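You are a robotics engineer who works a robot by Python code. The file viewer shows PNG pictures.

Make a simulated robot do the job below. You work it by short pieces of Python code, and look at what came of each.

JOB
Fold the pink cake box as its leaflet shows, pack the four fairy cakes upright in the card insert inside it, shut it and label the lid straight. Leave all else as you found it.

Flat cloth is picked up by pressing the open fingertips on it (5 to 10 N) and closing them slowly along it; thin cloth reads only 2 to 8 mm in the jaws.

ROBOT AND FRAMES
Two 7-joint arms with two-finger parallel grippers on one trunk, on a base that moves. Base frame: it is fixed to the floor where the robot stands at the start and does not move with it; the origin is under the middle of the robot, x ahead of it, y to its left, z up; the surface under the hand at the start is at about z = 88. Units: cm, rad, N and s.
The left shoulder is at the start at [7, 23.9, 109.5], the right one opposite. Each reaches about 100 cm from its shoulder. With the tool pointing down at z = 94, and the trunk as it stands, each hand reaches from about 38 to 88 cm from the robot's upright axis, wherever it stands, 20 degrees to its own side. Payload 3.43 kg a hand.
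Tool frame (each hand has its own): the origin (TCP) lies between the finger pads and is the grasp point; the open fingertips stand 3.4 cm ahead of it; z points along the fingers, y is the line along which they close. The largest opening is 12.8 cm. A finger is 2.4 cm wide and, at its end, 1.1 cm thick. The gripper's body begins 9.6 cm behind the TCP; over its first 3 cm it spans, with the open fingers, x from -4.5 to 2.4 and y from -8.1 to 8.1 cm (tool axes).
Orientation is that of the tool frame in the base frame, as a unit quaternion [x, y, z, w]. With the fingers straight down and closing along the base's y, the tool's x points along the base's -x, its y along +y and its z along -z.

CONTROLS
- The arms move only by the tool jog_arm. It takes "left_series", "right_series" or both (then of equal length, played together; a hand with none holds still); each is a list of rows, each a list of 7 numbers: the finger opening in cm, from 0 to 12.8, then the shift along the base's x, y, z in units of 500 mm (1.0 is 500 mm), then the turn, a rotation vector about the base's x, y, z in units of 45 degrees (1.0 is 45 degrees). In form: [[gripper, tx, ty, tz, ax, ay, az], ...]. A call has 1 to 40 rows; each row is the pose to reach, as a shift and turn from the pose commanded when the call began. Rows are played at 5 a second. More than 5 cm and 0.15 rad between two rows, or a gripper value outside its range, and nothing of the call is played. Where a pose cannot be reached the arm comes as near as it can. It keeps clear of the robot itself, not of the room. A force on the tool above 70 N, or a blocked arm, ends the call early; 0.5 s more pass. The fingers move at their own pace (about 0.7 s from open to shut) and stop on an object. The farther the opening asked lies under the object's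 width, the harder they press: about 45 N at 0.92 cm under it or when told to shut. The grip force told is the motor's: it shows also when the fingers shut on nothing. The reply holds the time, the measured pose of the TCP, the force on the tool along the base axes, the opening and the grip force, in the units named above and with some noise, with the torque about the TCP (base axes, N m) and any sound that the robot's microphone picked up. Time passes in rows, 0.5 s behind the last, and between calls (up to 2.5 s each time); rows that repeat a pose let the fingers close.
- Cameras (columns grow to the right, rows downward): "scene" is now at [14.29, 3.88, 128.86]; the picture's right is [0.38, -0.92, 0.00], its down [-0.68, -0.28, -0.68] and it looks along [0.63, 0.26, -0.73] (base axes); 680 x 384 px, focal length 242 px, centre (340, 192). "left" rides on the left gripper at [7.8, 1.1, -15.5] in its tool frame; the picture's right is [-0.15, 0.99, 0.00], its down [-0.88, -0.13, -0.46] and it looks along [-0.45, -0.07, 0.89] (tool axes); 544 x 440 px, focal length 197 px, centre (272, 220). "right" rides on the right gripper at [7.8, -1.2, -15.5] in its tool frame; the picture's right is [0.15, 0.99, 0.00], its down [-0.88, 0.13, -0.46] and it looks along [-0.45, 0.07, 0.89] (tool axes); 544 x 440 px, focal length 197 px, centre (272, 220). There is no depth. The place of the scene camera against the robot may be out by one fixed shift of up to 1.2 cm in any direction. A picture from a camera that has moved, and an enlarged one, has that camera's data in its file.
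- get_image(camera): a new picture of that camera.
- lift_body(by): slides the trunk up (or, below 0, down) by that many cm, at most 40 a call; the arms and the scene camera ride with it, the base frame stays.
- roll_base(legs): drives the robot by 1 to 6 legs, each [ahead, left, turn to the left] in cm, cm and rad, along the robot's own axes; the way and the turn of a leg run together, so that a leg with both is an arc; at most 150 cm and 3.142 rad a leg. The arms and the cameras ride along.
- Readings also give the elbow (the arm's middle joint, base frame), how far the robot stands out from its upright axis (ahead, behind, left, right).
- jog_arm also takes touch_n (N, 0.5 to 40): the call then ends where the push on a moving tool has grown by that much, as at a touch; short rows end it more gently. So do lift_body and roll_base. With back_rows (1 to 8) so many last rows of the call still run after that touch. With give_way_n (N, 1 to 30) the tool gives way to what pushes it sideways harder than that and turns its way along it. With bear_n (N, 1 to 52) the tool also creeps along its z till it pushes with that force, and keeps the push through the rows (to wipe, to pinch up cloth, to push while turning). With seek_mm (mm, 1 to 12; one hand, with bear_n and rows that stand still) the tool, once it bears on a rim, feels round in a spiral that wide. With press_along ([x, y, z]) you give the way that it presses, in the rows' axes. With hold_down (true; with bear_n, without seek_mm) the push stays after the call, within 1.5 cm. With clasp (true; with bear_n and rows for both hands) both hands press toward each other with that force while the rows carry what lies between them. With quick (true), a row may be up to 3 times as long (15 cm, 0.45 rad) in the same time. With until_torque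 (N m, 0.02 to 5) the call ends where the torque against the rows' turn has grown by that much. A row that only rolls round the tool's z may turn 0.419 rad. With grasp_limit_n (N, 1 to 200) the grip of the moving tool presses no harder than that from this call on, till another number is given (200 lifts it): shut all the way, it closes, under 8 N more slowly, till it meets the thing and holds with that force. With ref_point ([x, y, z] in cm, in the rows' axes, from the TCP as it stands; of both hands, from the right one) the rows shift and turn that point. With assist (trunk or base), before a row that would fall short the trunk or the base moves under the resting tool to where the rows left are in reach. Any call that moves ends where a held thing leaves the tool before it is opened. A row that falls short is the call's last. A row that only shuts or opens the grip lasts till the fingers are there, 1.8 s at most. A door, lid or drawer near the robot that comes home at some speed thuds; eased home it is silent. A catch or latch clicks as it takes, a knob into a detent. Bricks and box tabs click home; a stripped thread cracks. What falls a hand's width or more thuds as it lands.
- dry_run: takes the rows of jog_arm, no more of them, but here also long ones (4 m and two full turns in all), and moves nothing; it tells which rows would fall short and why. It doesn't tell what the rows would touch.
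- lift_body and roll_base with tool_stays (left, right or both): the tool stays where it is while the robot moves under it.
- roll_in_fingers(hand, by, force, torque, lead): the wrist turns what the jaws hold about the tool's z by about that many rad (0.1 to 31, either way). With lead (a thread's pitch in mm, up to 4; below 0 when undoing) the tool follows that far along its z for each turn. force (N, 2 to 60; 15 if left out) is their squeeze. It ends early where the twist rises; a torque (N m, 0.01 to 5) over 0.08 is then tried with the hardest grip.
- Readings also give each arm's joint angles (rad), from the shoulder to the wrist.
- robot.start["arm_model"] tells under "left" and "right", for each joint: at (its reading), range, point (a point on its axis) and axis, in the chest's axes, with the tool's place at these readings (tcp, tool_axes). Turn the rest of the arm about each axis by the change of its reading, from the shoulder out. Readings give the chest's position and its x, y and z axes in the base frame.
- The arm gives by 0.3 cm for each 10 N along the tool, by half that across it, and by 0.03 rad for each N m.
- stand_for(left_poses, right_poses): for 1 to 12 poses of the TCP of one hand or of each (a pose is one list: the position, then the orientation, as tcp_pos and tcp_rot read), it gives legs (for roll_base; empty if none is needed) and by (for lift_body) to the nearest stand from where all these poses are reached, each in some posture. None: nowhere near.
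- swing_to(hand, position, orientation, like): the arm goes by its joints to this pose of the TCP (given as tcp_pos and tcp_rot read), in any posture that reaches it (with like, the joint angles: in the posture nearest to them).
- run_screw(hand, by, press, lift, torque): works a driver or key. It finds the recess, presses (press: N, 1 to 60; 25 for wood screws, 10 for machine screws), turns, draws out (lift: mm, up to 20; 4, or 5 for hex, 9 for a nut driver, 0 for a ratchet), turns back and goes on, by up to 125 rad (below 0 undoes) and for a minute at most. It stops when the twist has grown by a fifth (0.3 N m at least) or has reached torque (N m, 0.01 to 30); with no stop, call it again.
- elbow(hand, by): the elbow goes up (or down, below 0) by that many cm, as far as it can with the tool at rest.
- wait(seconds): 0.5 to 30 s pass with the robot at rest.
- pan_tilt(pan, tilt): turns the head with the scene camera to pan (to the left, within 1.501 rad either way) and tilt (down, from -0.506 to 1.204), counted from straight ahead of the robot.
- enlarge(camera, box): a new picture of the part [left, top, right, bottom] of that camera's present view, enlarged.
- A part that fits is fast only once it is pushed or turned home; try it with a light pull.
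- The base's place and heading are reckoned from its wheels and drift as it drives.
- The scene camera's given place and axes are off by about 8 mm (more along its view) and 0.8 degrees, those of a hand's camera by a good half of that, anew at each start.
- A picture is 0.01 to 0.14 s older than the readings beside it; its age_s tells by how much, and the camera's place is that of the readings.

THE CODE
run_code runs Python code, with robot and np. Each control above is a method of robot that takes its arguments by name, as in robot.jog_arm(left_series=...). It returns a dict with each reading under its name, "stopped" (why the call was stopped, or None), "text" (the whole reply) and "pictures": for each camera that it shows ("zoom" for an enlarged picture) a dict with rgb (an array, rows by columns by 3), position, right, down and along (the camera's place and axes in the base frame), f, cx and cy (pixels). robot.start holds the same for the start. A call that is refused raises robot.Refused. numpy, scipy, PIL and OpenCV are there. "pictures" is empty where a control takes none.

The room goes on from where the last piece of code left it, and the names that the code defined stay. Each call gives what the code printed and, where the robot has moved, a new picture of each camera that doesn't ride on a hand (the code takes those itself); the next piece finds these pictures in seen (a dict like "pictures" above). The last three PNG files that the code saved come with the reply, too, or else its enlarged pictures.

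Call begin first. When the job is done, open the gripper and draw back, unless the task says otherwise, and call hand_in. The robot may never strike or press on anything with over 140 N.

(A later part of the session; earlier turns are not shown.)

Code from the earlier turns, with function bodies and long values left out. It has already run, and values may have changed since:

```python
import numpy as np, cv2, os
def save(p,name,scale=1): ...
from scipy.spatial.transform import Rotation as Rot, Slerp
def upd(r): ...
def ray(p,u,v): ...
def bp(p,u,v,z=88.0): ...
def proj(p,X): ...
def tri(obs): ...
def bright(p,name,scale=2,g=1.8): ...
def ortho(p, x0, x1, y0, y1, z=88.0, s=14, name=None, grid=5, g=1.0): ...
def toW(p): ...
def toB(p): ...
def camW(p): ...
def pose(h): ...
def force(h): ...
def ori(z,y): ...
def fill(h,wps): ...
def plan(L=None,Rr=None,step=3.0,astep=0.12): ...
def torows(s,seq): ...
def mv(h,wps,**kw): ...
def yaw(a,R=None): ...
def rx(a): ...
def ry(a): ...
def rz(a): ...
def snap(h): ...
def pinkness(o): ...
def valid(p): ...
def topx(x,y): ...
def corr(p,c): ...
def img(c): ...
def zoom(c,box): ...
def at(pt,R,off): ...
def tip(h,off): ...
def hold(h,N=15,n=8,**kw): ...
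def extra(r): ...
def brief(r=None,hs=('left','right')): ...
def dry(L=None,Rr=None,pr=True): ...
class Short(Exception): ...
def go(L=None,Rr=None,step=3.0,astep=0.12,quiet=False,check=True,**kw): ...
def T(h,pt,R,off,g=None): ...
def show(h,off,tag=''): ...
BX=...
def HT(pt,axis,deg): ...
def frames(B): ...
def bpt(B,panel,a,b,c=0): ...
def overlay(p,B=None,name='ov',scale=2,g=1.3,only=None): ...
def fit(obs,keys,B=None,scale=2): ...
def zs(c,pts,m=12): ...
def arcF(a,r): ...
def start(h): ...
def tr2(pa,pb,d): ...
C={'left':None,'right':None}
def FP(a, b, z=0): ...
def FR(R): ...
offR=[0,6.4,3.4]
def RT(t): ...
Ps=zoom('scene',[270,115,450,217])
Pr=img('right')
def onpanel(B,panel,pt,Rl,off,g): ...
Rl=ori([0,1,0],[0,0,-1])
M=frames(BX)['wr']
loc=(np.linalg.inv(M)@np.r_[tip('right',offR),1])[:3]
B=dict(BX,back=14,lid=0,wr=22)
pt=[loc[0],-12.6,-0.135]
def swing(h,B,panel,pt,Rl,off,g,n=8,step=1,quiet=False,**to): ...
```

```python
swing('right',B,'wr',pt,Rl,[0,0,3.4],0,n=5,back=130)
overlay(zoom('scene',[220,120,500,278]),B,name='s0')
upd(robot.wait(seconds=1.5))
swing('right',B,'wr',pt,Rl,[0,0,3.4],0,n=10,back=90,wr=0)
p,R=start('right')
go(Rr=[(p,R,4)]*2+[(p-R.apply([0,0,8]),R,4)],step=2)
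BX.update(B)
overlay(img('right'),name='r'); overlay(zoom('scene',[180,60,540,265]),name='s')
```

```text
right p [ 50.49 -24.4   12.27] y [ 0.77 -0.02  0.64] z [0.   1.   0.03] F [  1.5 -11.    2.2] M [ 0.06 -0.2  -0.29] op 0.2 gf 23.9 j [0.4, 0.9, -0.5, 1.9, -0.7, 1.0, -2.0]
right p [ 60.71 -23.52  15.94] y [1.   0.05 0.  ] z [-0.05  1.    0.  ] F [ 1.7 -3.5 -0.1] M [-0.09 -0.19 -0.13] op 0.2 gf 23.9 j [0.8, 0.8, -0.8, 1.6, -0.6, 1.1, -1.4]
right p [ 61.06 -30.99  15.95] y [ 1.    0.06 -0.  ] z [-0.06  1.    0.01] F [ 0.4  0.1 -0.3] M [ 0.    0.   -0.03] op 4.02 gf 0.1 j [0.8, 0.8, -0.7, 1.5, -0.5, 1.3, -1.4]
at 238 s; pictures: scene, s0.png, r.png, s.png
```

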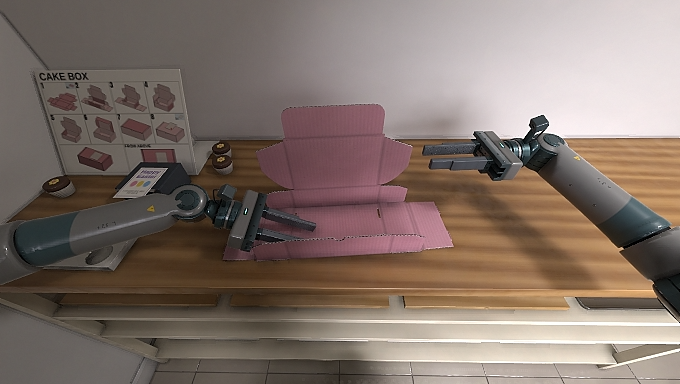

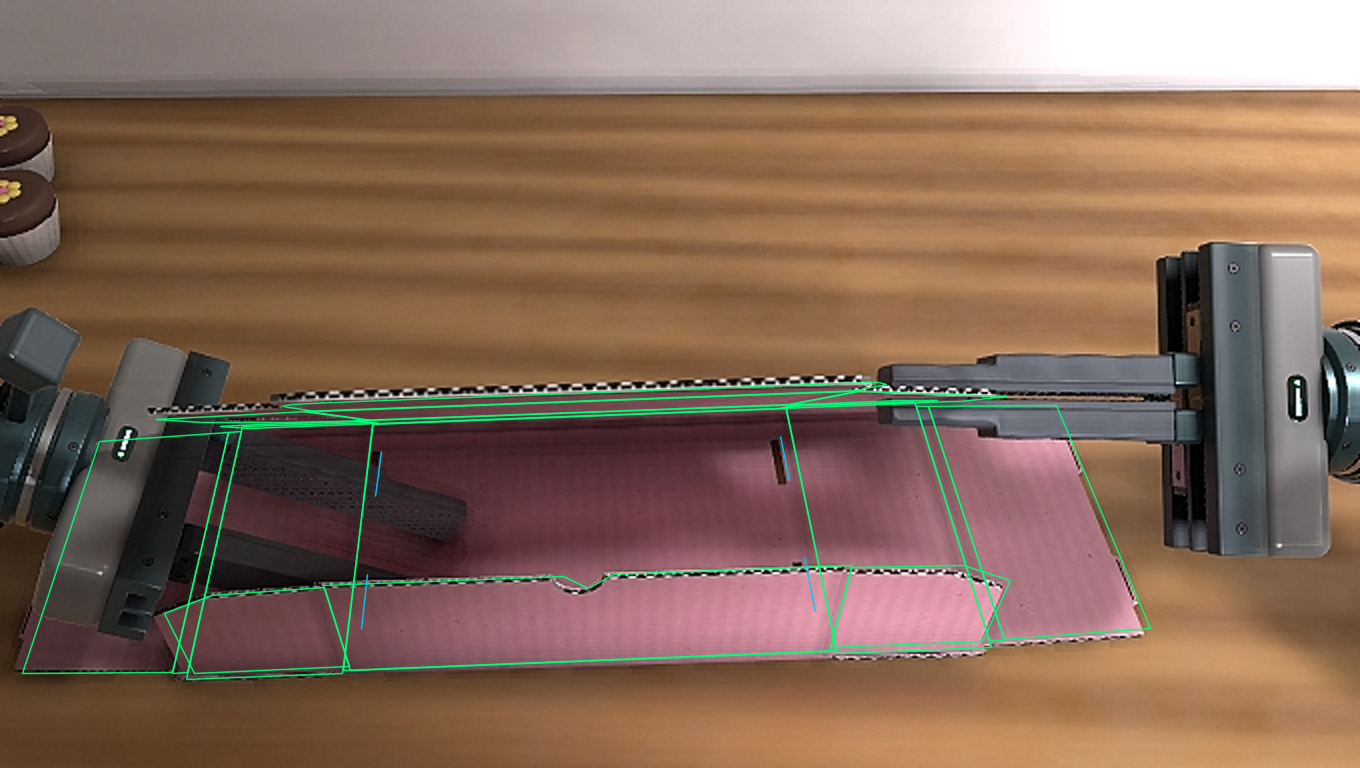

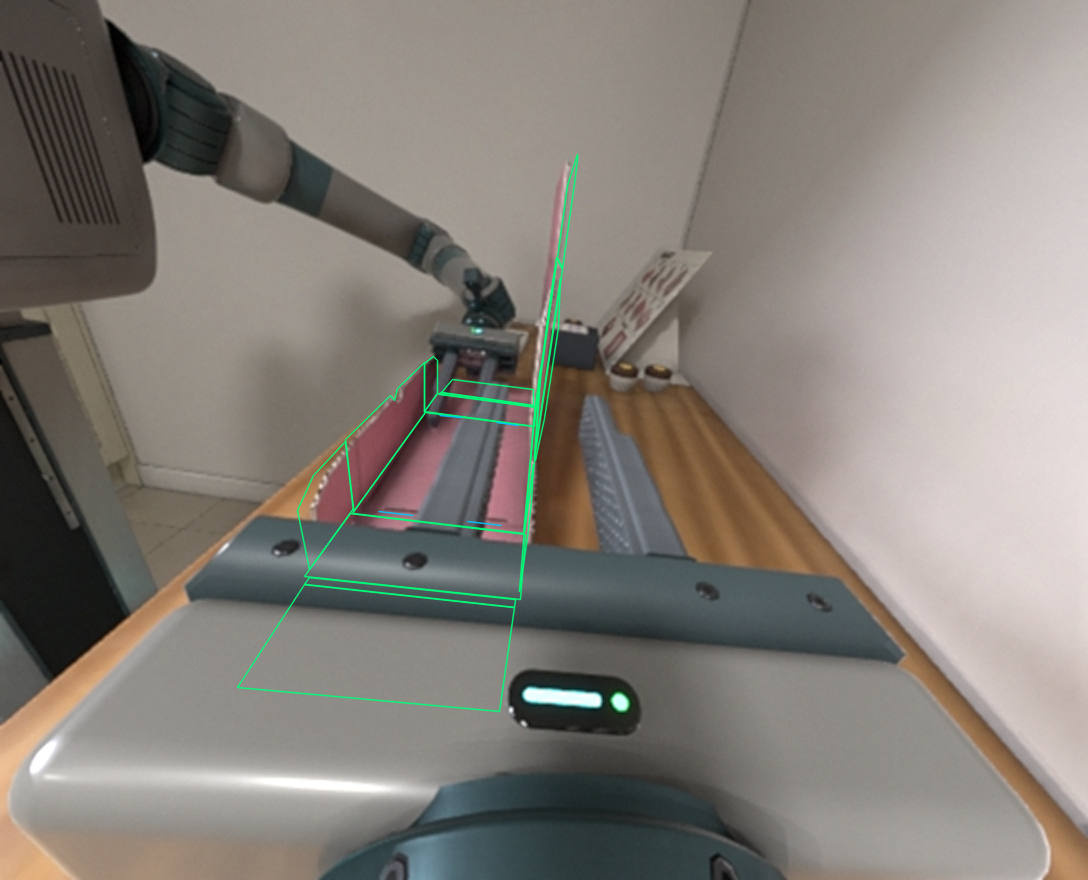

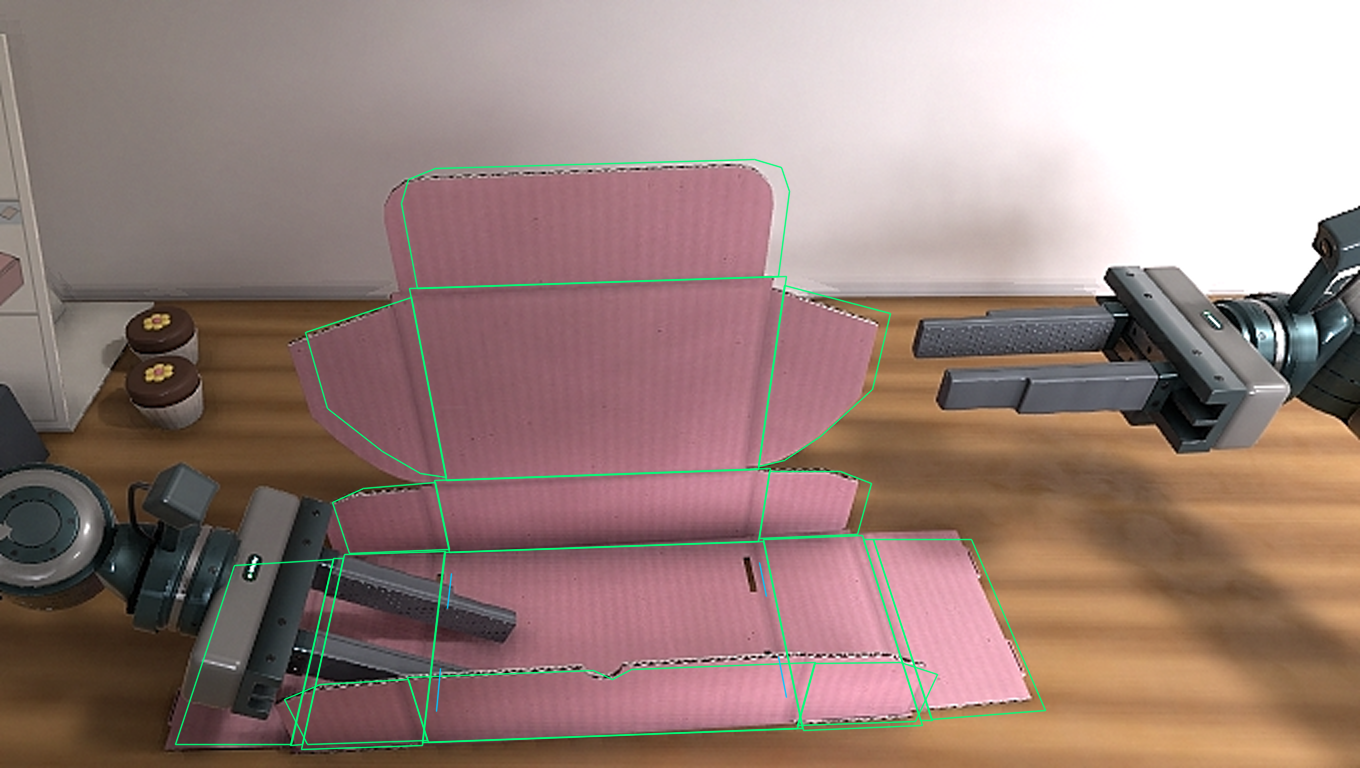

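```python
Ps=zoom('scene',[180,60,540,265])
fit([(Ps,('floor',7.12,-26.7,0),(957,531)),(Ps,('floor',-7.12,-26.7,0),(1030,698)),(Ps,('floor',-7.12,26.7,0),(165,749)),(Ps,('floor',4,-10.95,0),(750,575)),
(Ps,('lid',29.8,-10.45,0),(771,278)),(Ps,('back',14.95,-11.25,0),(757,469)),(Ps,('wl',27.1,16.85,0),(289,344)),(Ps,('wr',27.1,-16.85,0),(878,324)),(Ps,('front',-14.9,1.05,0),(583,666)),(Ps,('front',-14.9,-1.05,0),(626,665))],['x','y','yaw','back','lid','front','wl','wr'])
def ear_path(sg,fb,emax,tilt=55,z=3.2):
    # sg: +1 left, -1 right ; fb: +1 back, -1 front. returns tip-centre points
    lead=1.2*np.cos(np.radians(tilt));out=[]
    def P(e,r,corner):
        c,s_=np.cos(np.radians(e)),np.sin(np.radians(e))
        a=7.65-r*s_+0.27*c+corner*1.1; b=11.25+r*c+0.27*s_+lead
        return FP(fb*a,sg*b,z)
    out.append(P(-14,5.0,1))
    for e in np.arange(0,91,10): out.append(P(e,5.0+1.2*e/90,1))
    for e in np.linspace(100,emax,4): out.append(P(e,4.2+0.8*(e-100)/30,-1))
    return out
def stickR(sg,tilt): return FR(rx(-sg*tilt)*yaw(90*sg))
TIP=[0,0,3.4]
def fold_ear(h,sg,fb,emax=128):
    R=stickR(sg,55);pts=ear_path(sg,fb,emax)
    out=FR(Rot.identity()).apply([0,sg,0])
    mv(h,[T(h,pts[0]+out*6+[0,0,7],R,TIP,0),T(h,pts[0]+out*4,R,TIP,0),T(h,pts[0],R,TIP,0)],quiet=True)
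    mv(h,[T(h,p,R,TIP,0) for p in pts[1:]]+[T(h,pts[-1],R,TIP,0)]*2,step=0.7,quiet=True); show(h,TIP,'ear')
    mv(h,[T(h,pts[-1]+out*6,R,TIP,0),T(h,pts[-1]+out*14+[0,0,3],R,TIP,0)],step=1.2,quiet=True)
p,R=start('right'); go(Rr=[(p+[0,-4,0],R,0)],quiet=True,grasp_limit_n=200)
fold_ear('right',-1,1)
BX['ebr']=90
overlay(img('right'),name='r'); overlay(zoom('scene',[220,140,480,287]),name='s')
```

```text
{'x': 52.72, 'y': -7.4, 'yaw': 3.64, 'back': 94.07, 'lid': -3.7, 'front': 88.93, 'wl': 2.92, 'wr': 9.49} res [-1. -1.  2.  0.  0.  0.  1. -1.  1. -1.  1. -0. -2. -0.  2. -0.  1.  1.
 -4. -0.]
ear tip [ 55.75 -16.52   3.23] F [ 0.5 -1.6  0.2]
at 251 s; pictures: scene, r.png, s.png
```

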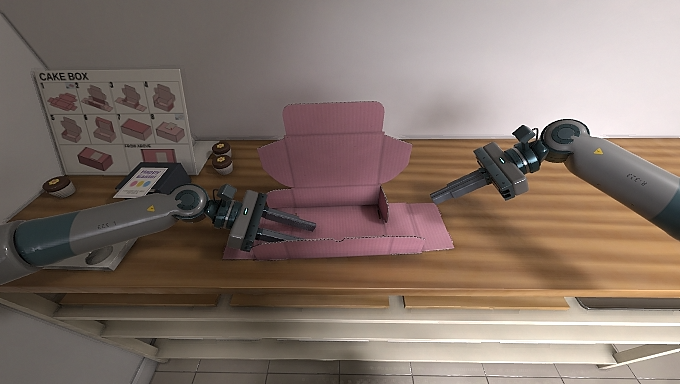

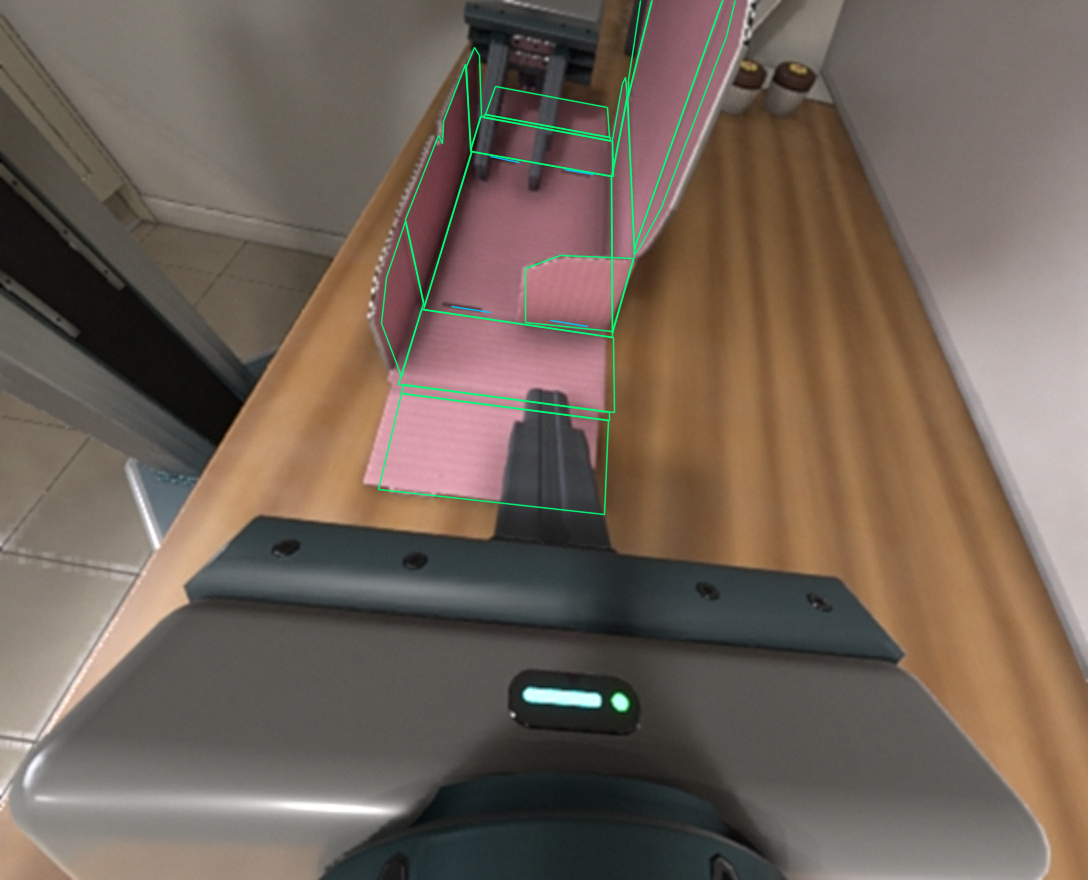

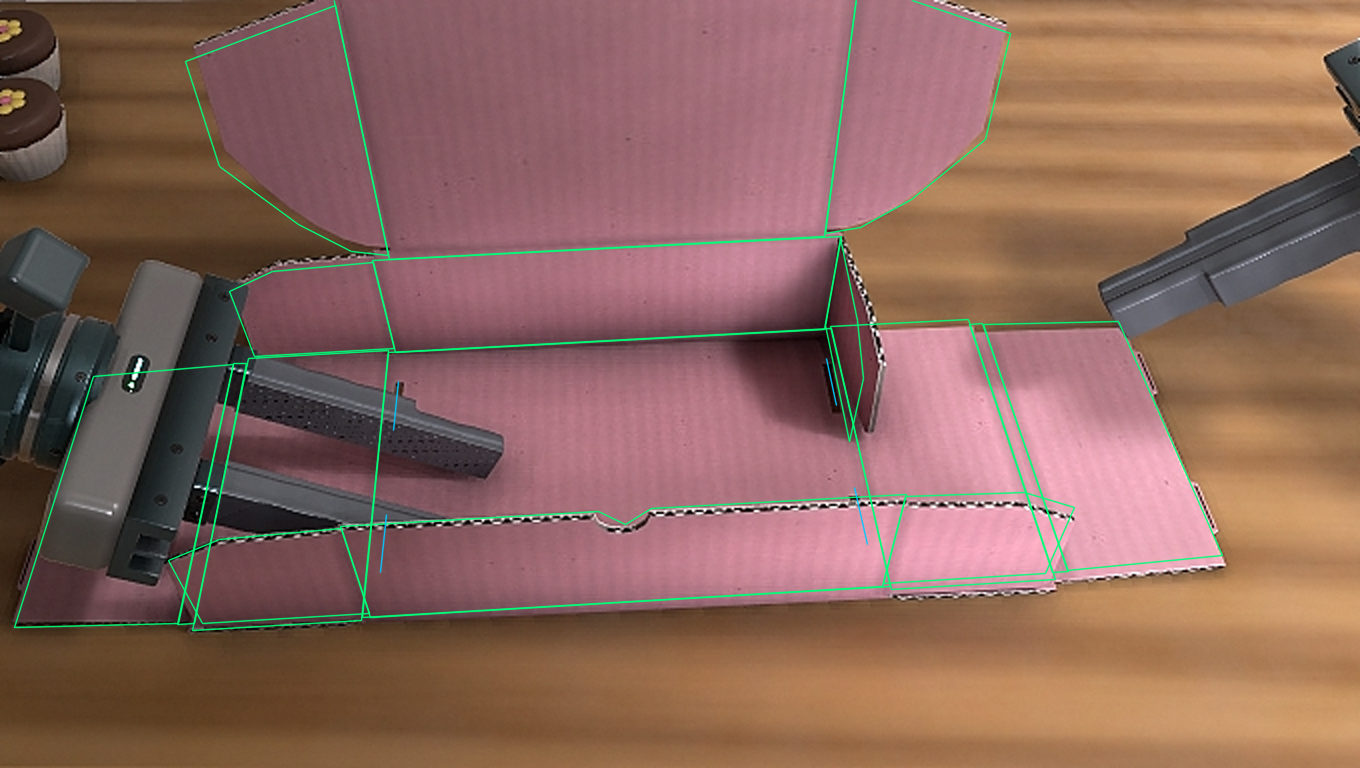

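```python
Ps=zoom('scene',[220,140,480,287])
fit([(Ps,('floor',7.12,-26.7,0),(1121,327)),(Ps,('floor',-7.12,-26.7,0),(1225,565)),(Ps,('floor',-7.12,26.7,0),(15,626)),(Ps,('floor',4,-10.95,0),(830,388)),(Ps,('ebr',13.2,-18.45,0),(879,362)),(Ps,('back',14.95,-11.25,0),(839,236)),
(Ps,('wl',27.1,16.85,0),(195,50)),(Ps,('wr',27.1,-16.85,0),(1006,27)),(Ps,('front',-14.9,1.05,0),(595,513)),(Ps,('front',-14.9,-1.05,0),(649,511))],['x','y','yaw','back','lid','front','ebr'])
fold_ear('right',-1,-1,131)
BX['efr']=88
overlay(img('right'),name='r'); overlay(zoom('scene',[220,140,480,287]),name='s')
```

```text
{'x': 52.5, 'y': -7.4, 'yaw': 3.04, 'back': 88.73, 'lid': 0.75, 'front': 89.94, 'ebr': 84.16} res [ 1.  1. -0.  0. -2. -0.  2. -0.  0.  2.  2. -6. -5. -1.  3. -1.  1.  0.
  0. -0.]
ear tip [ 50.46 -16.44   3.17] F [ 0.2 -0.9  0.1]
at 263 s; pictures: scene, r.png, s.png
```

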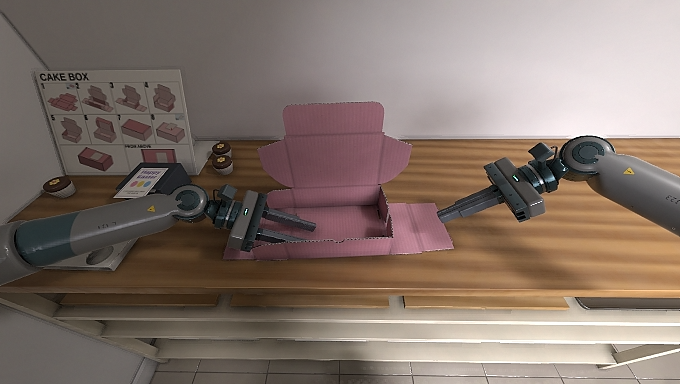

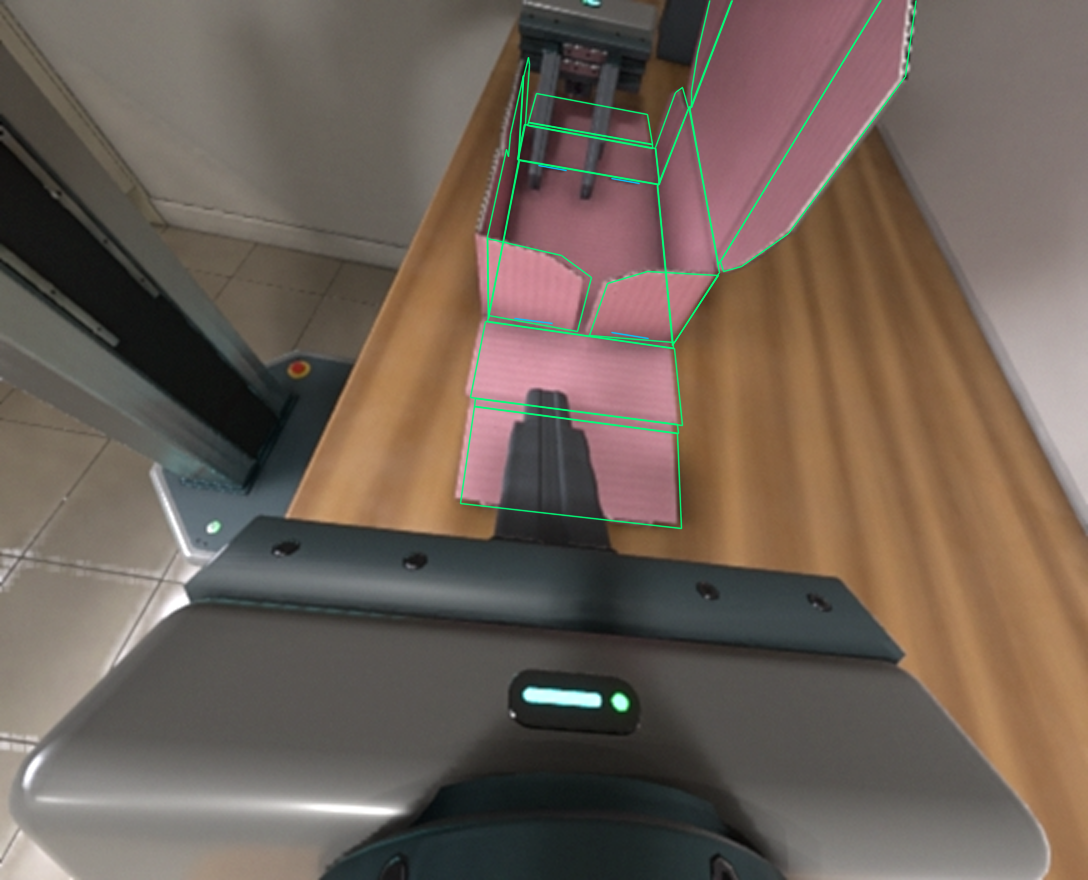

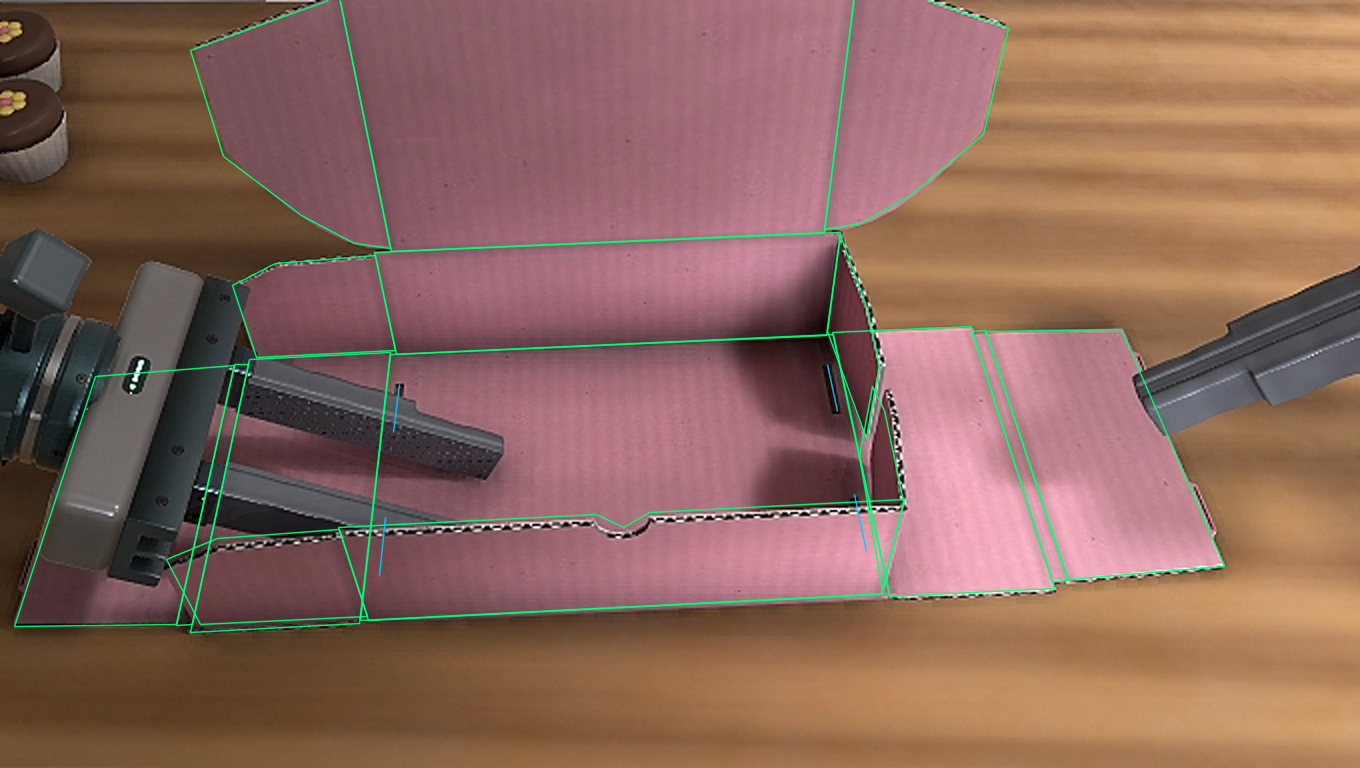

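```python
BX.update(efr=85,front=87.5)
def release(h,up=[0,0,1.0]):
    # come off a held push and forget the commanded pose
    C[h]=None;p,R=pose(h);mv(h,[(p+np.array(up),R)],step=0.5,quiet=True);C[h]=None
def hold_floor(h,a=-2.5,b=3,tilt=32,g=5,N=25):
    sg=1 if h=='left' else -1
    R=stickR(sg,tilt);zc=0.27+1.2*np.sin(np.radians(tilt))
    back=-R.apply([0,0,1])
    mv(h,[T(h,FP(a,sg*b,zc+1)+back*12,R,TIP,g),T(h,FP(a,sg*b,zc+1),R,TIP,g)],step=2,quiet=True)
    mv(h,[T(h,FP(a,sg*b,zc-1),R,TIP,g)],step=0.3,touch_n=3,quiet=True); show(h,TIP,'hold')
    hold(h,N,press_along=[0,0,-1])
release('left')
p,R=start('left'); go(L=[(p+FR(Rot.identity()).apply([0,16,5]),R,4)],step=2,quiet=True)
go(Rr=[T('r',FP(-2.5,-22,14),stickR(-1,32),TIP,5)],quiet=True)
hold_floor('right')
overlay(img('left'),name='l'); overlay(zoom('scene',[200,130,460,277]),name='s')
```

```text
hold tip [ 50.15 -10.65   0.94] F [-0.3 -1.4 -0.4]
right p [ 50.23 -12.54   3.83] y [ 1.    0.05 -0.  ] z [-0.03  0.53 -0.85] F [-1.6 -3.2 25.4] M [0.08 0.21 0.01] op 4.96 gf 0.2 j [1.1, 0.7, -1.2, 2.1, -1.7, 1.2, -0.3]
at 275 s; pictures: scene, l.png, s.png
```

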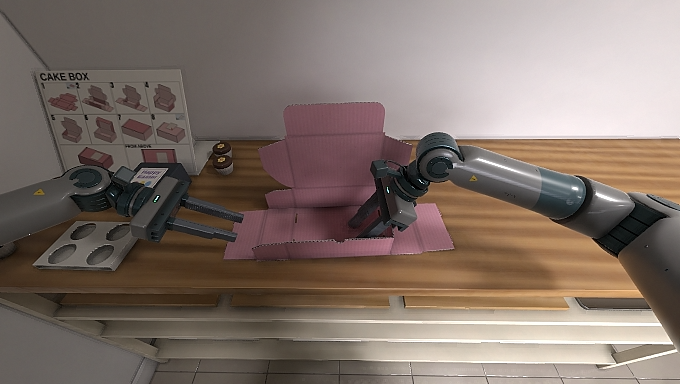

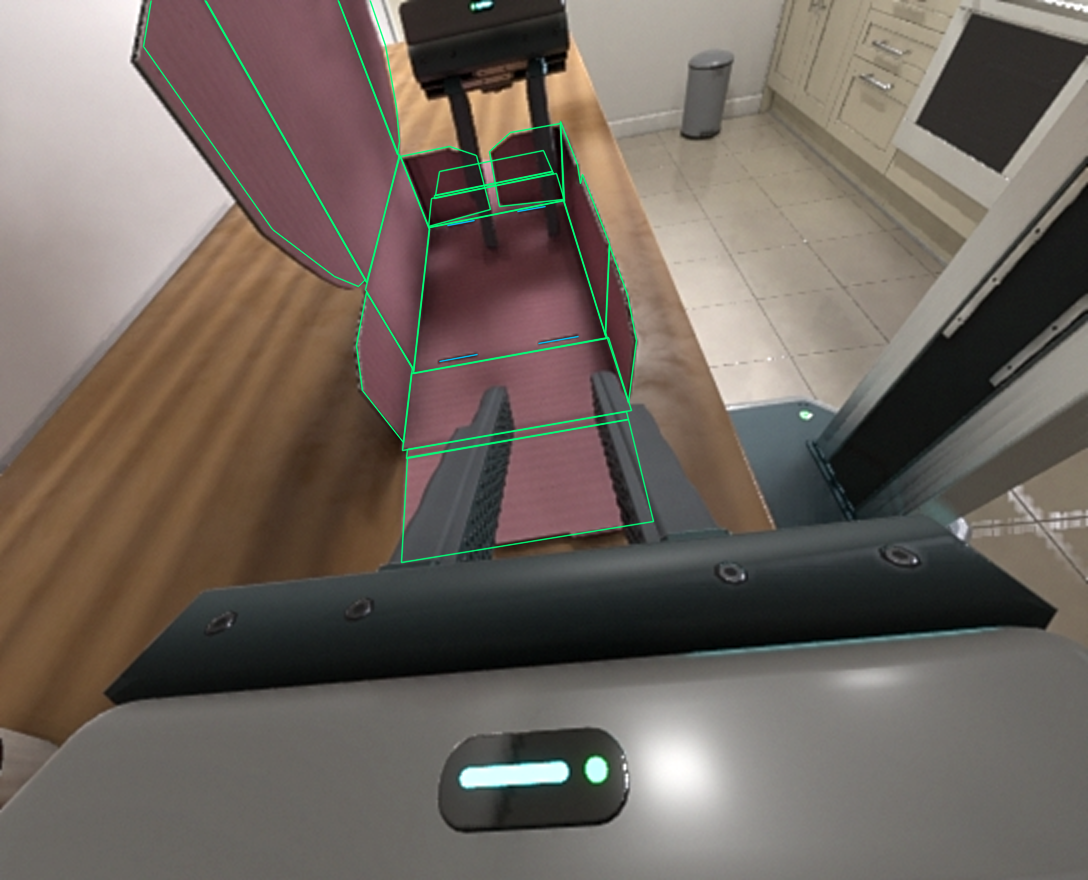

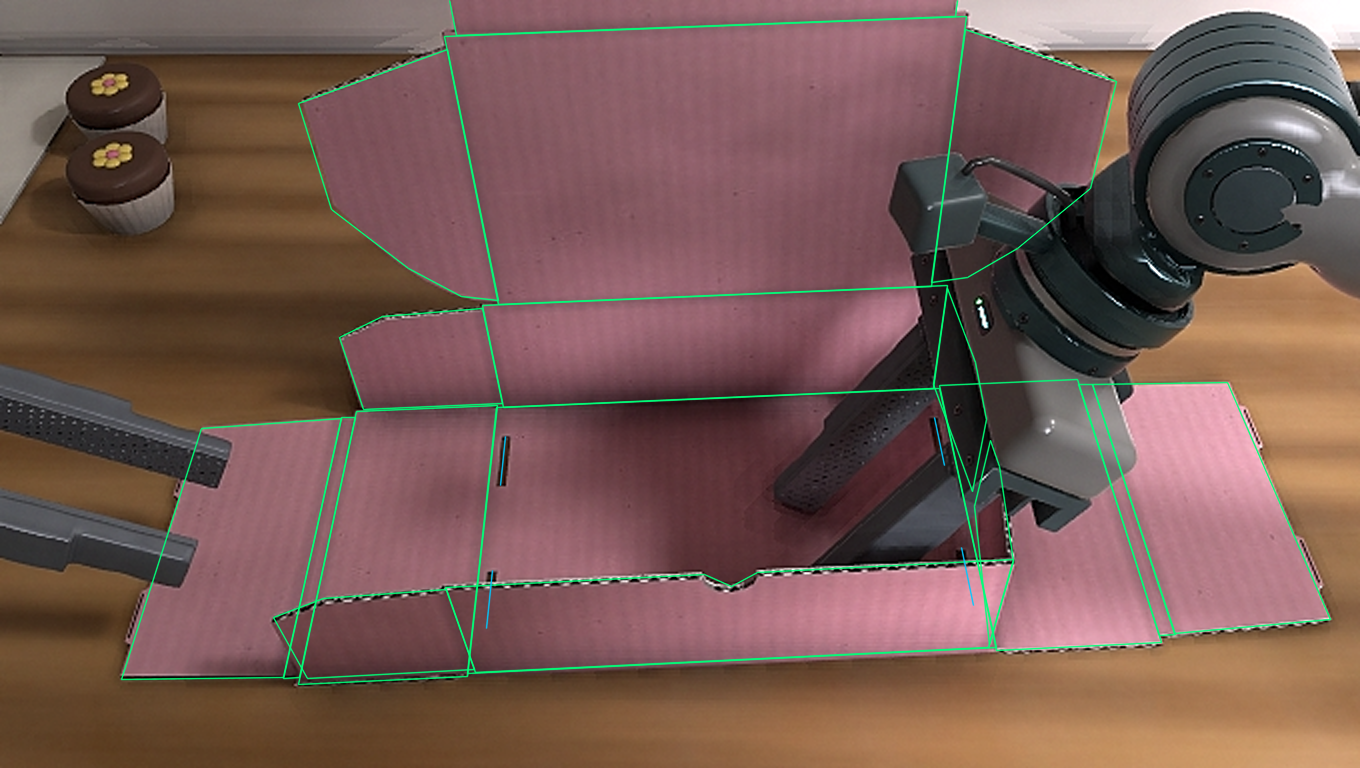

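```python
fold_ear('left',1,1,131)
fold_ear('left',1,-1,131)
BX.update(ebl=86,efl=86)
overlay(img('left'),name='l'); overlay(zoom('scene',[200,130,460,277]),name='s')
```

```text
ear tip [54.69  1.52  3.21] F [ 0.3  1.9 -0.7]
ear tip [49.37  1.26  3.14] F [0.8 1.9 0.6]
at 298 s; pictures: scene, l.png, s.png
```

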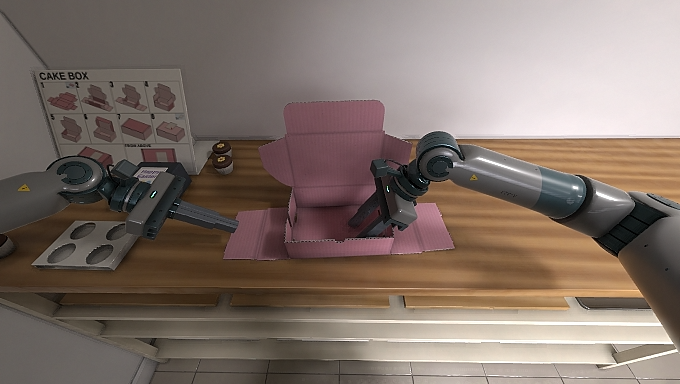

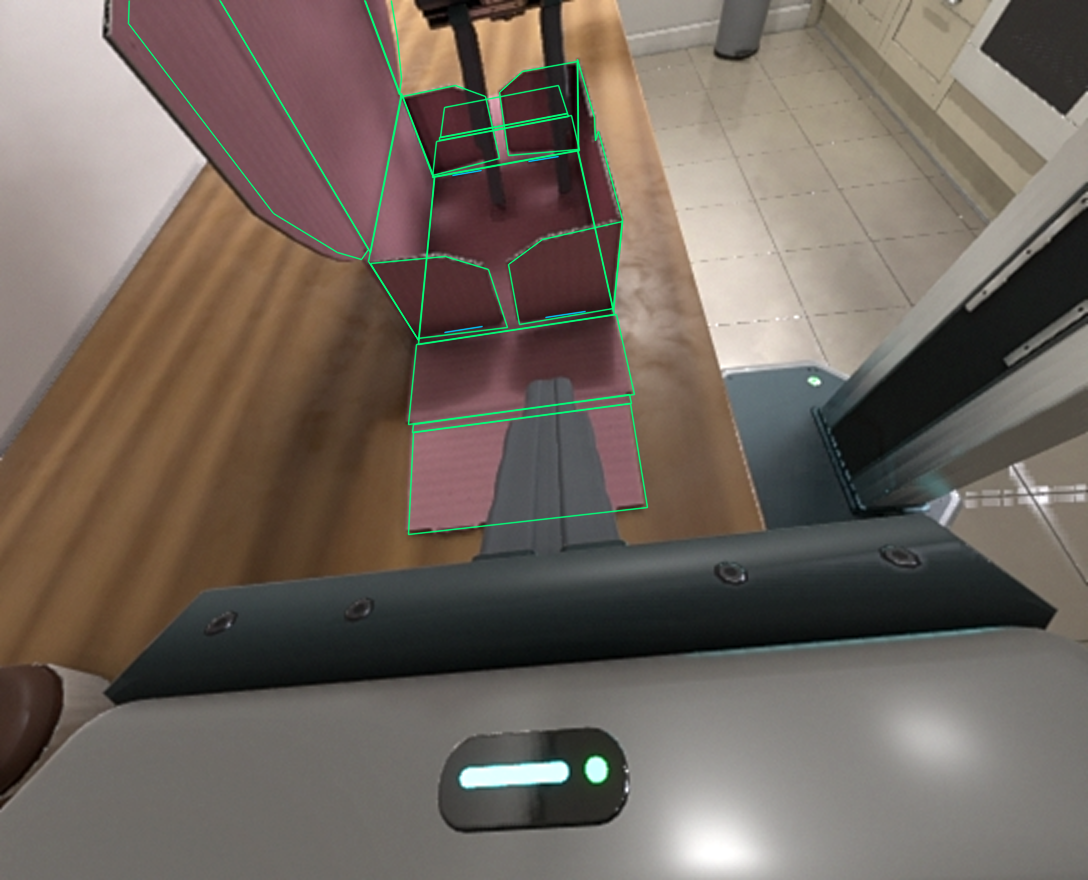

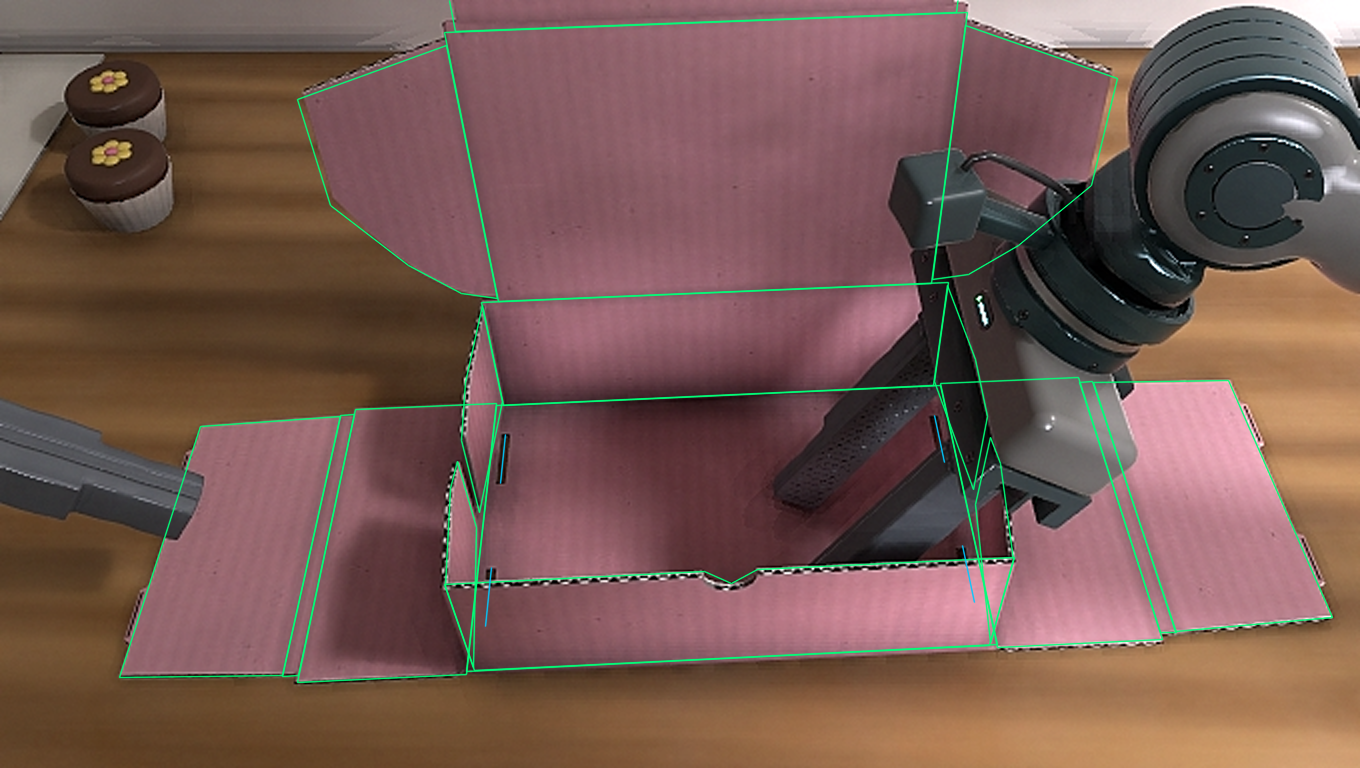

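```python
def sideR(sg,t): return FR(rx(-sg*t)*yaw(0))
def scoop_side(h,sg,a=-1.2,g=7,t=3.3):
    R=sideR(sg,t);off=[0,sg*g/2,3.4]
    mv(h,[T(h,FP(a,sg*27.6,9),R,off,g),T(h,FP(a,sg*27.6,0.7),R,off,g)],step=2,quiet=True)
    mv(h,[T(h,FP(a,sg*27.6,-0.5),R,off,g)],step=0.15,touch_n=2,quiet=True); show(h,off,'touch')
    zt=tip(h,off)[2]-0.08
    mv(h,[T(h,FP(a,sg*b,zt+z),R,off,g) for b,z in [(26.8,0),(26.4,0),(26.3,0.3),(26.2,0.8),(26.05,1.6),(25.8,2.5),(25.4,3.5)]],step=0.3,quiet=True); show(h,off,'scoop')
    return R,off
p,R=start('left'); go(L=[(p+[0,3,7],R,7),T('l',FP(-1.2,27.6,12),sideR(1,3.3),[0,3.5,3.4],7)],quiet=True)
Rs,offs=scoop_side('left',1)
overlay(img('left'),name='l'); overlay(zoom('scene',[200,130,460,277]),name='s')
```

```text
touch tip [49.82 20.1   0.03] F [-0.3 -0.9  1.5]
scoop tip [49.85 18.42  3.54] F [0.1 9.1 2.8]
at 310 s; pictures: scene, l.png, s.png
```

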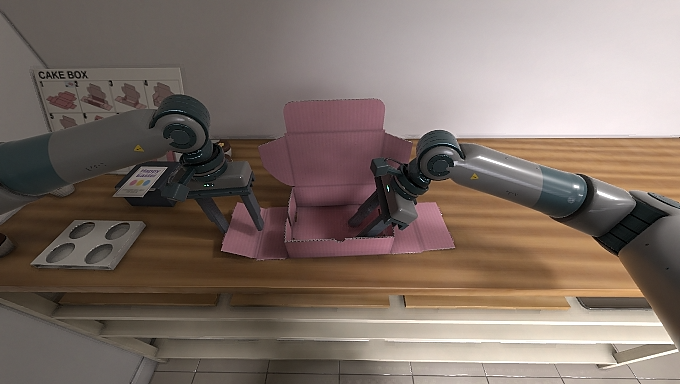

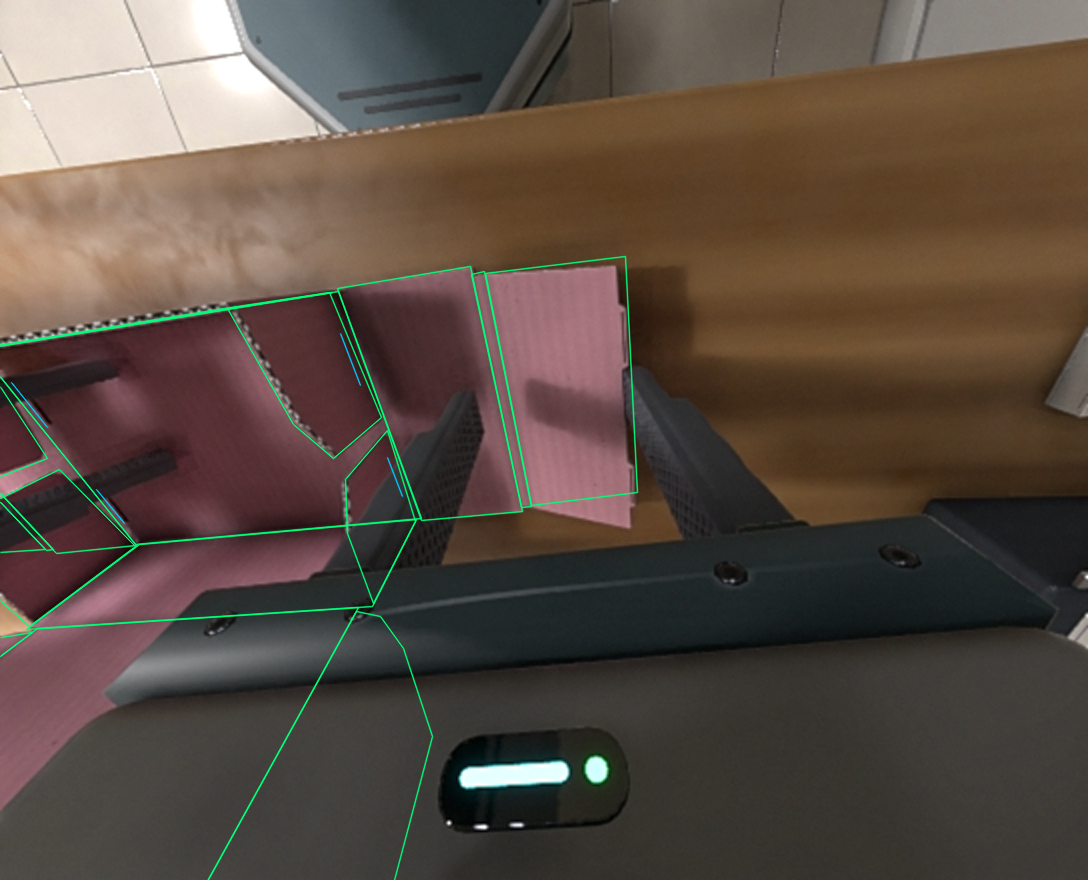

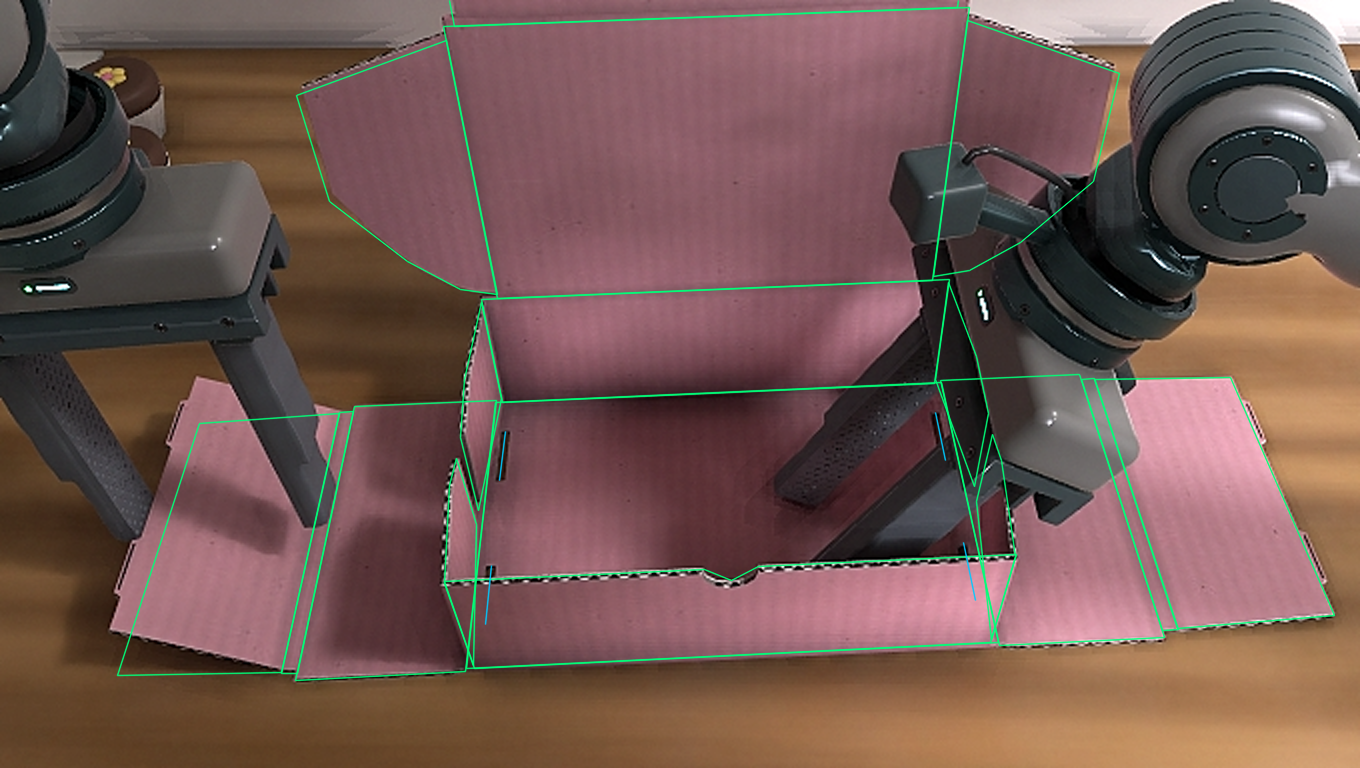

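```python
def edge(s_,u): 
    s_,u=np.radians(s_),np.radians(u); return 11.6+7.3*np.cos(s_)+7.8*np.cos(s_+u),7.3*np.sin(s_)+7.8*np.sin(s_+u)
def raise_side(h,sg,R,off,a=-1.2,g=7):
    pts=[edge(*q) for q in [(4,30),(10,30),(18,29),(26,28),(34,27),(42,25),(50,23)]]
    mv(h,[T(h,FP(a,sg*(b+0.05),z-0.15),R,off,g) for b,z in pts],step=0.6,quiet=True); show(h,off,'up')
    mv(h,[T(h,FP(a,sg*b,z),R,off,g) for b,z in [(16.5,12.6),(14.5,11.8),(12.5,11),(11.2,10.5)]],step=0.6,quiet=True); show(h,off,'in')
raise_side('left',1,Rs,offs)
BX.update(sl=88,tl=10,il=10,ebl=90,efl=90)
overlay(img('left'),name='l'); overlay(img('right'),name='r'); overlay(zoom('scene',[200,130,460,277]),name='s')
```

```text
up tip [50.39 11.16 12.81] F [-0.1  1.2  0.2]
in tip [50.81  3.75 10.54] F [-0.1 -0.4 -0.6]
at 319 s; pictures: scene, l.png, r.png, s.png
```

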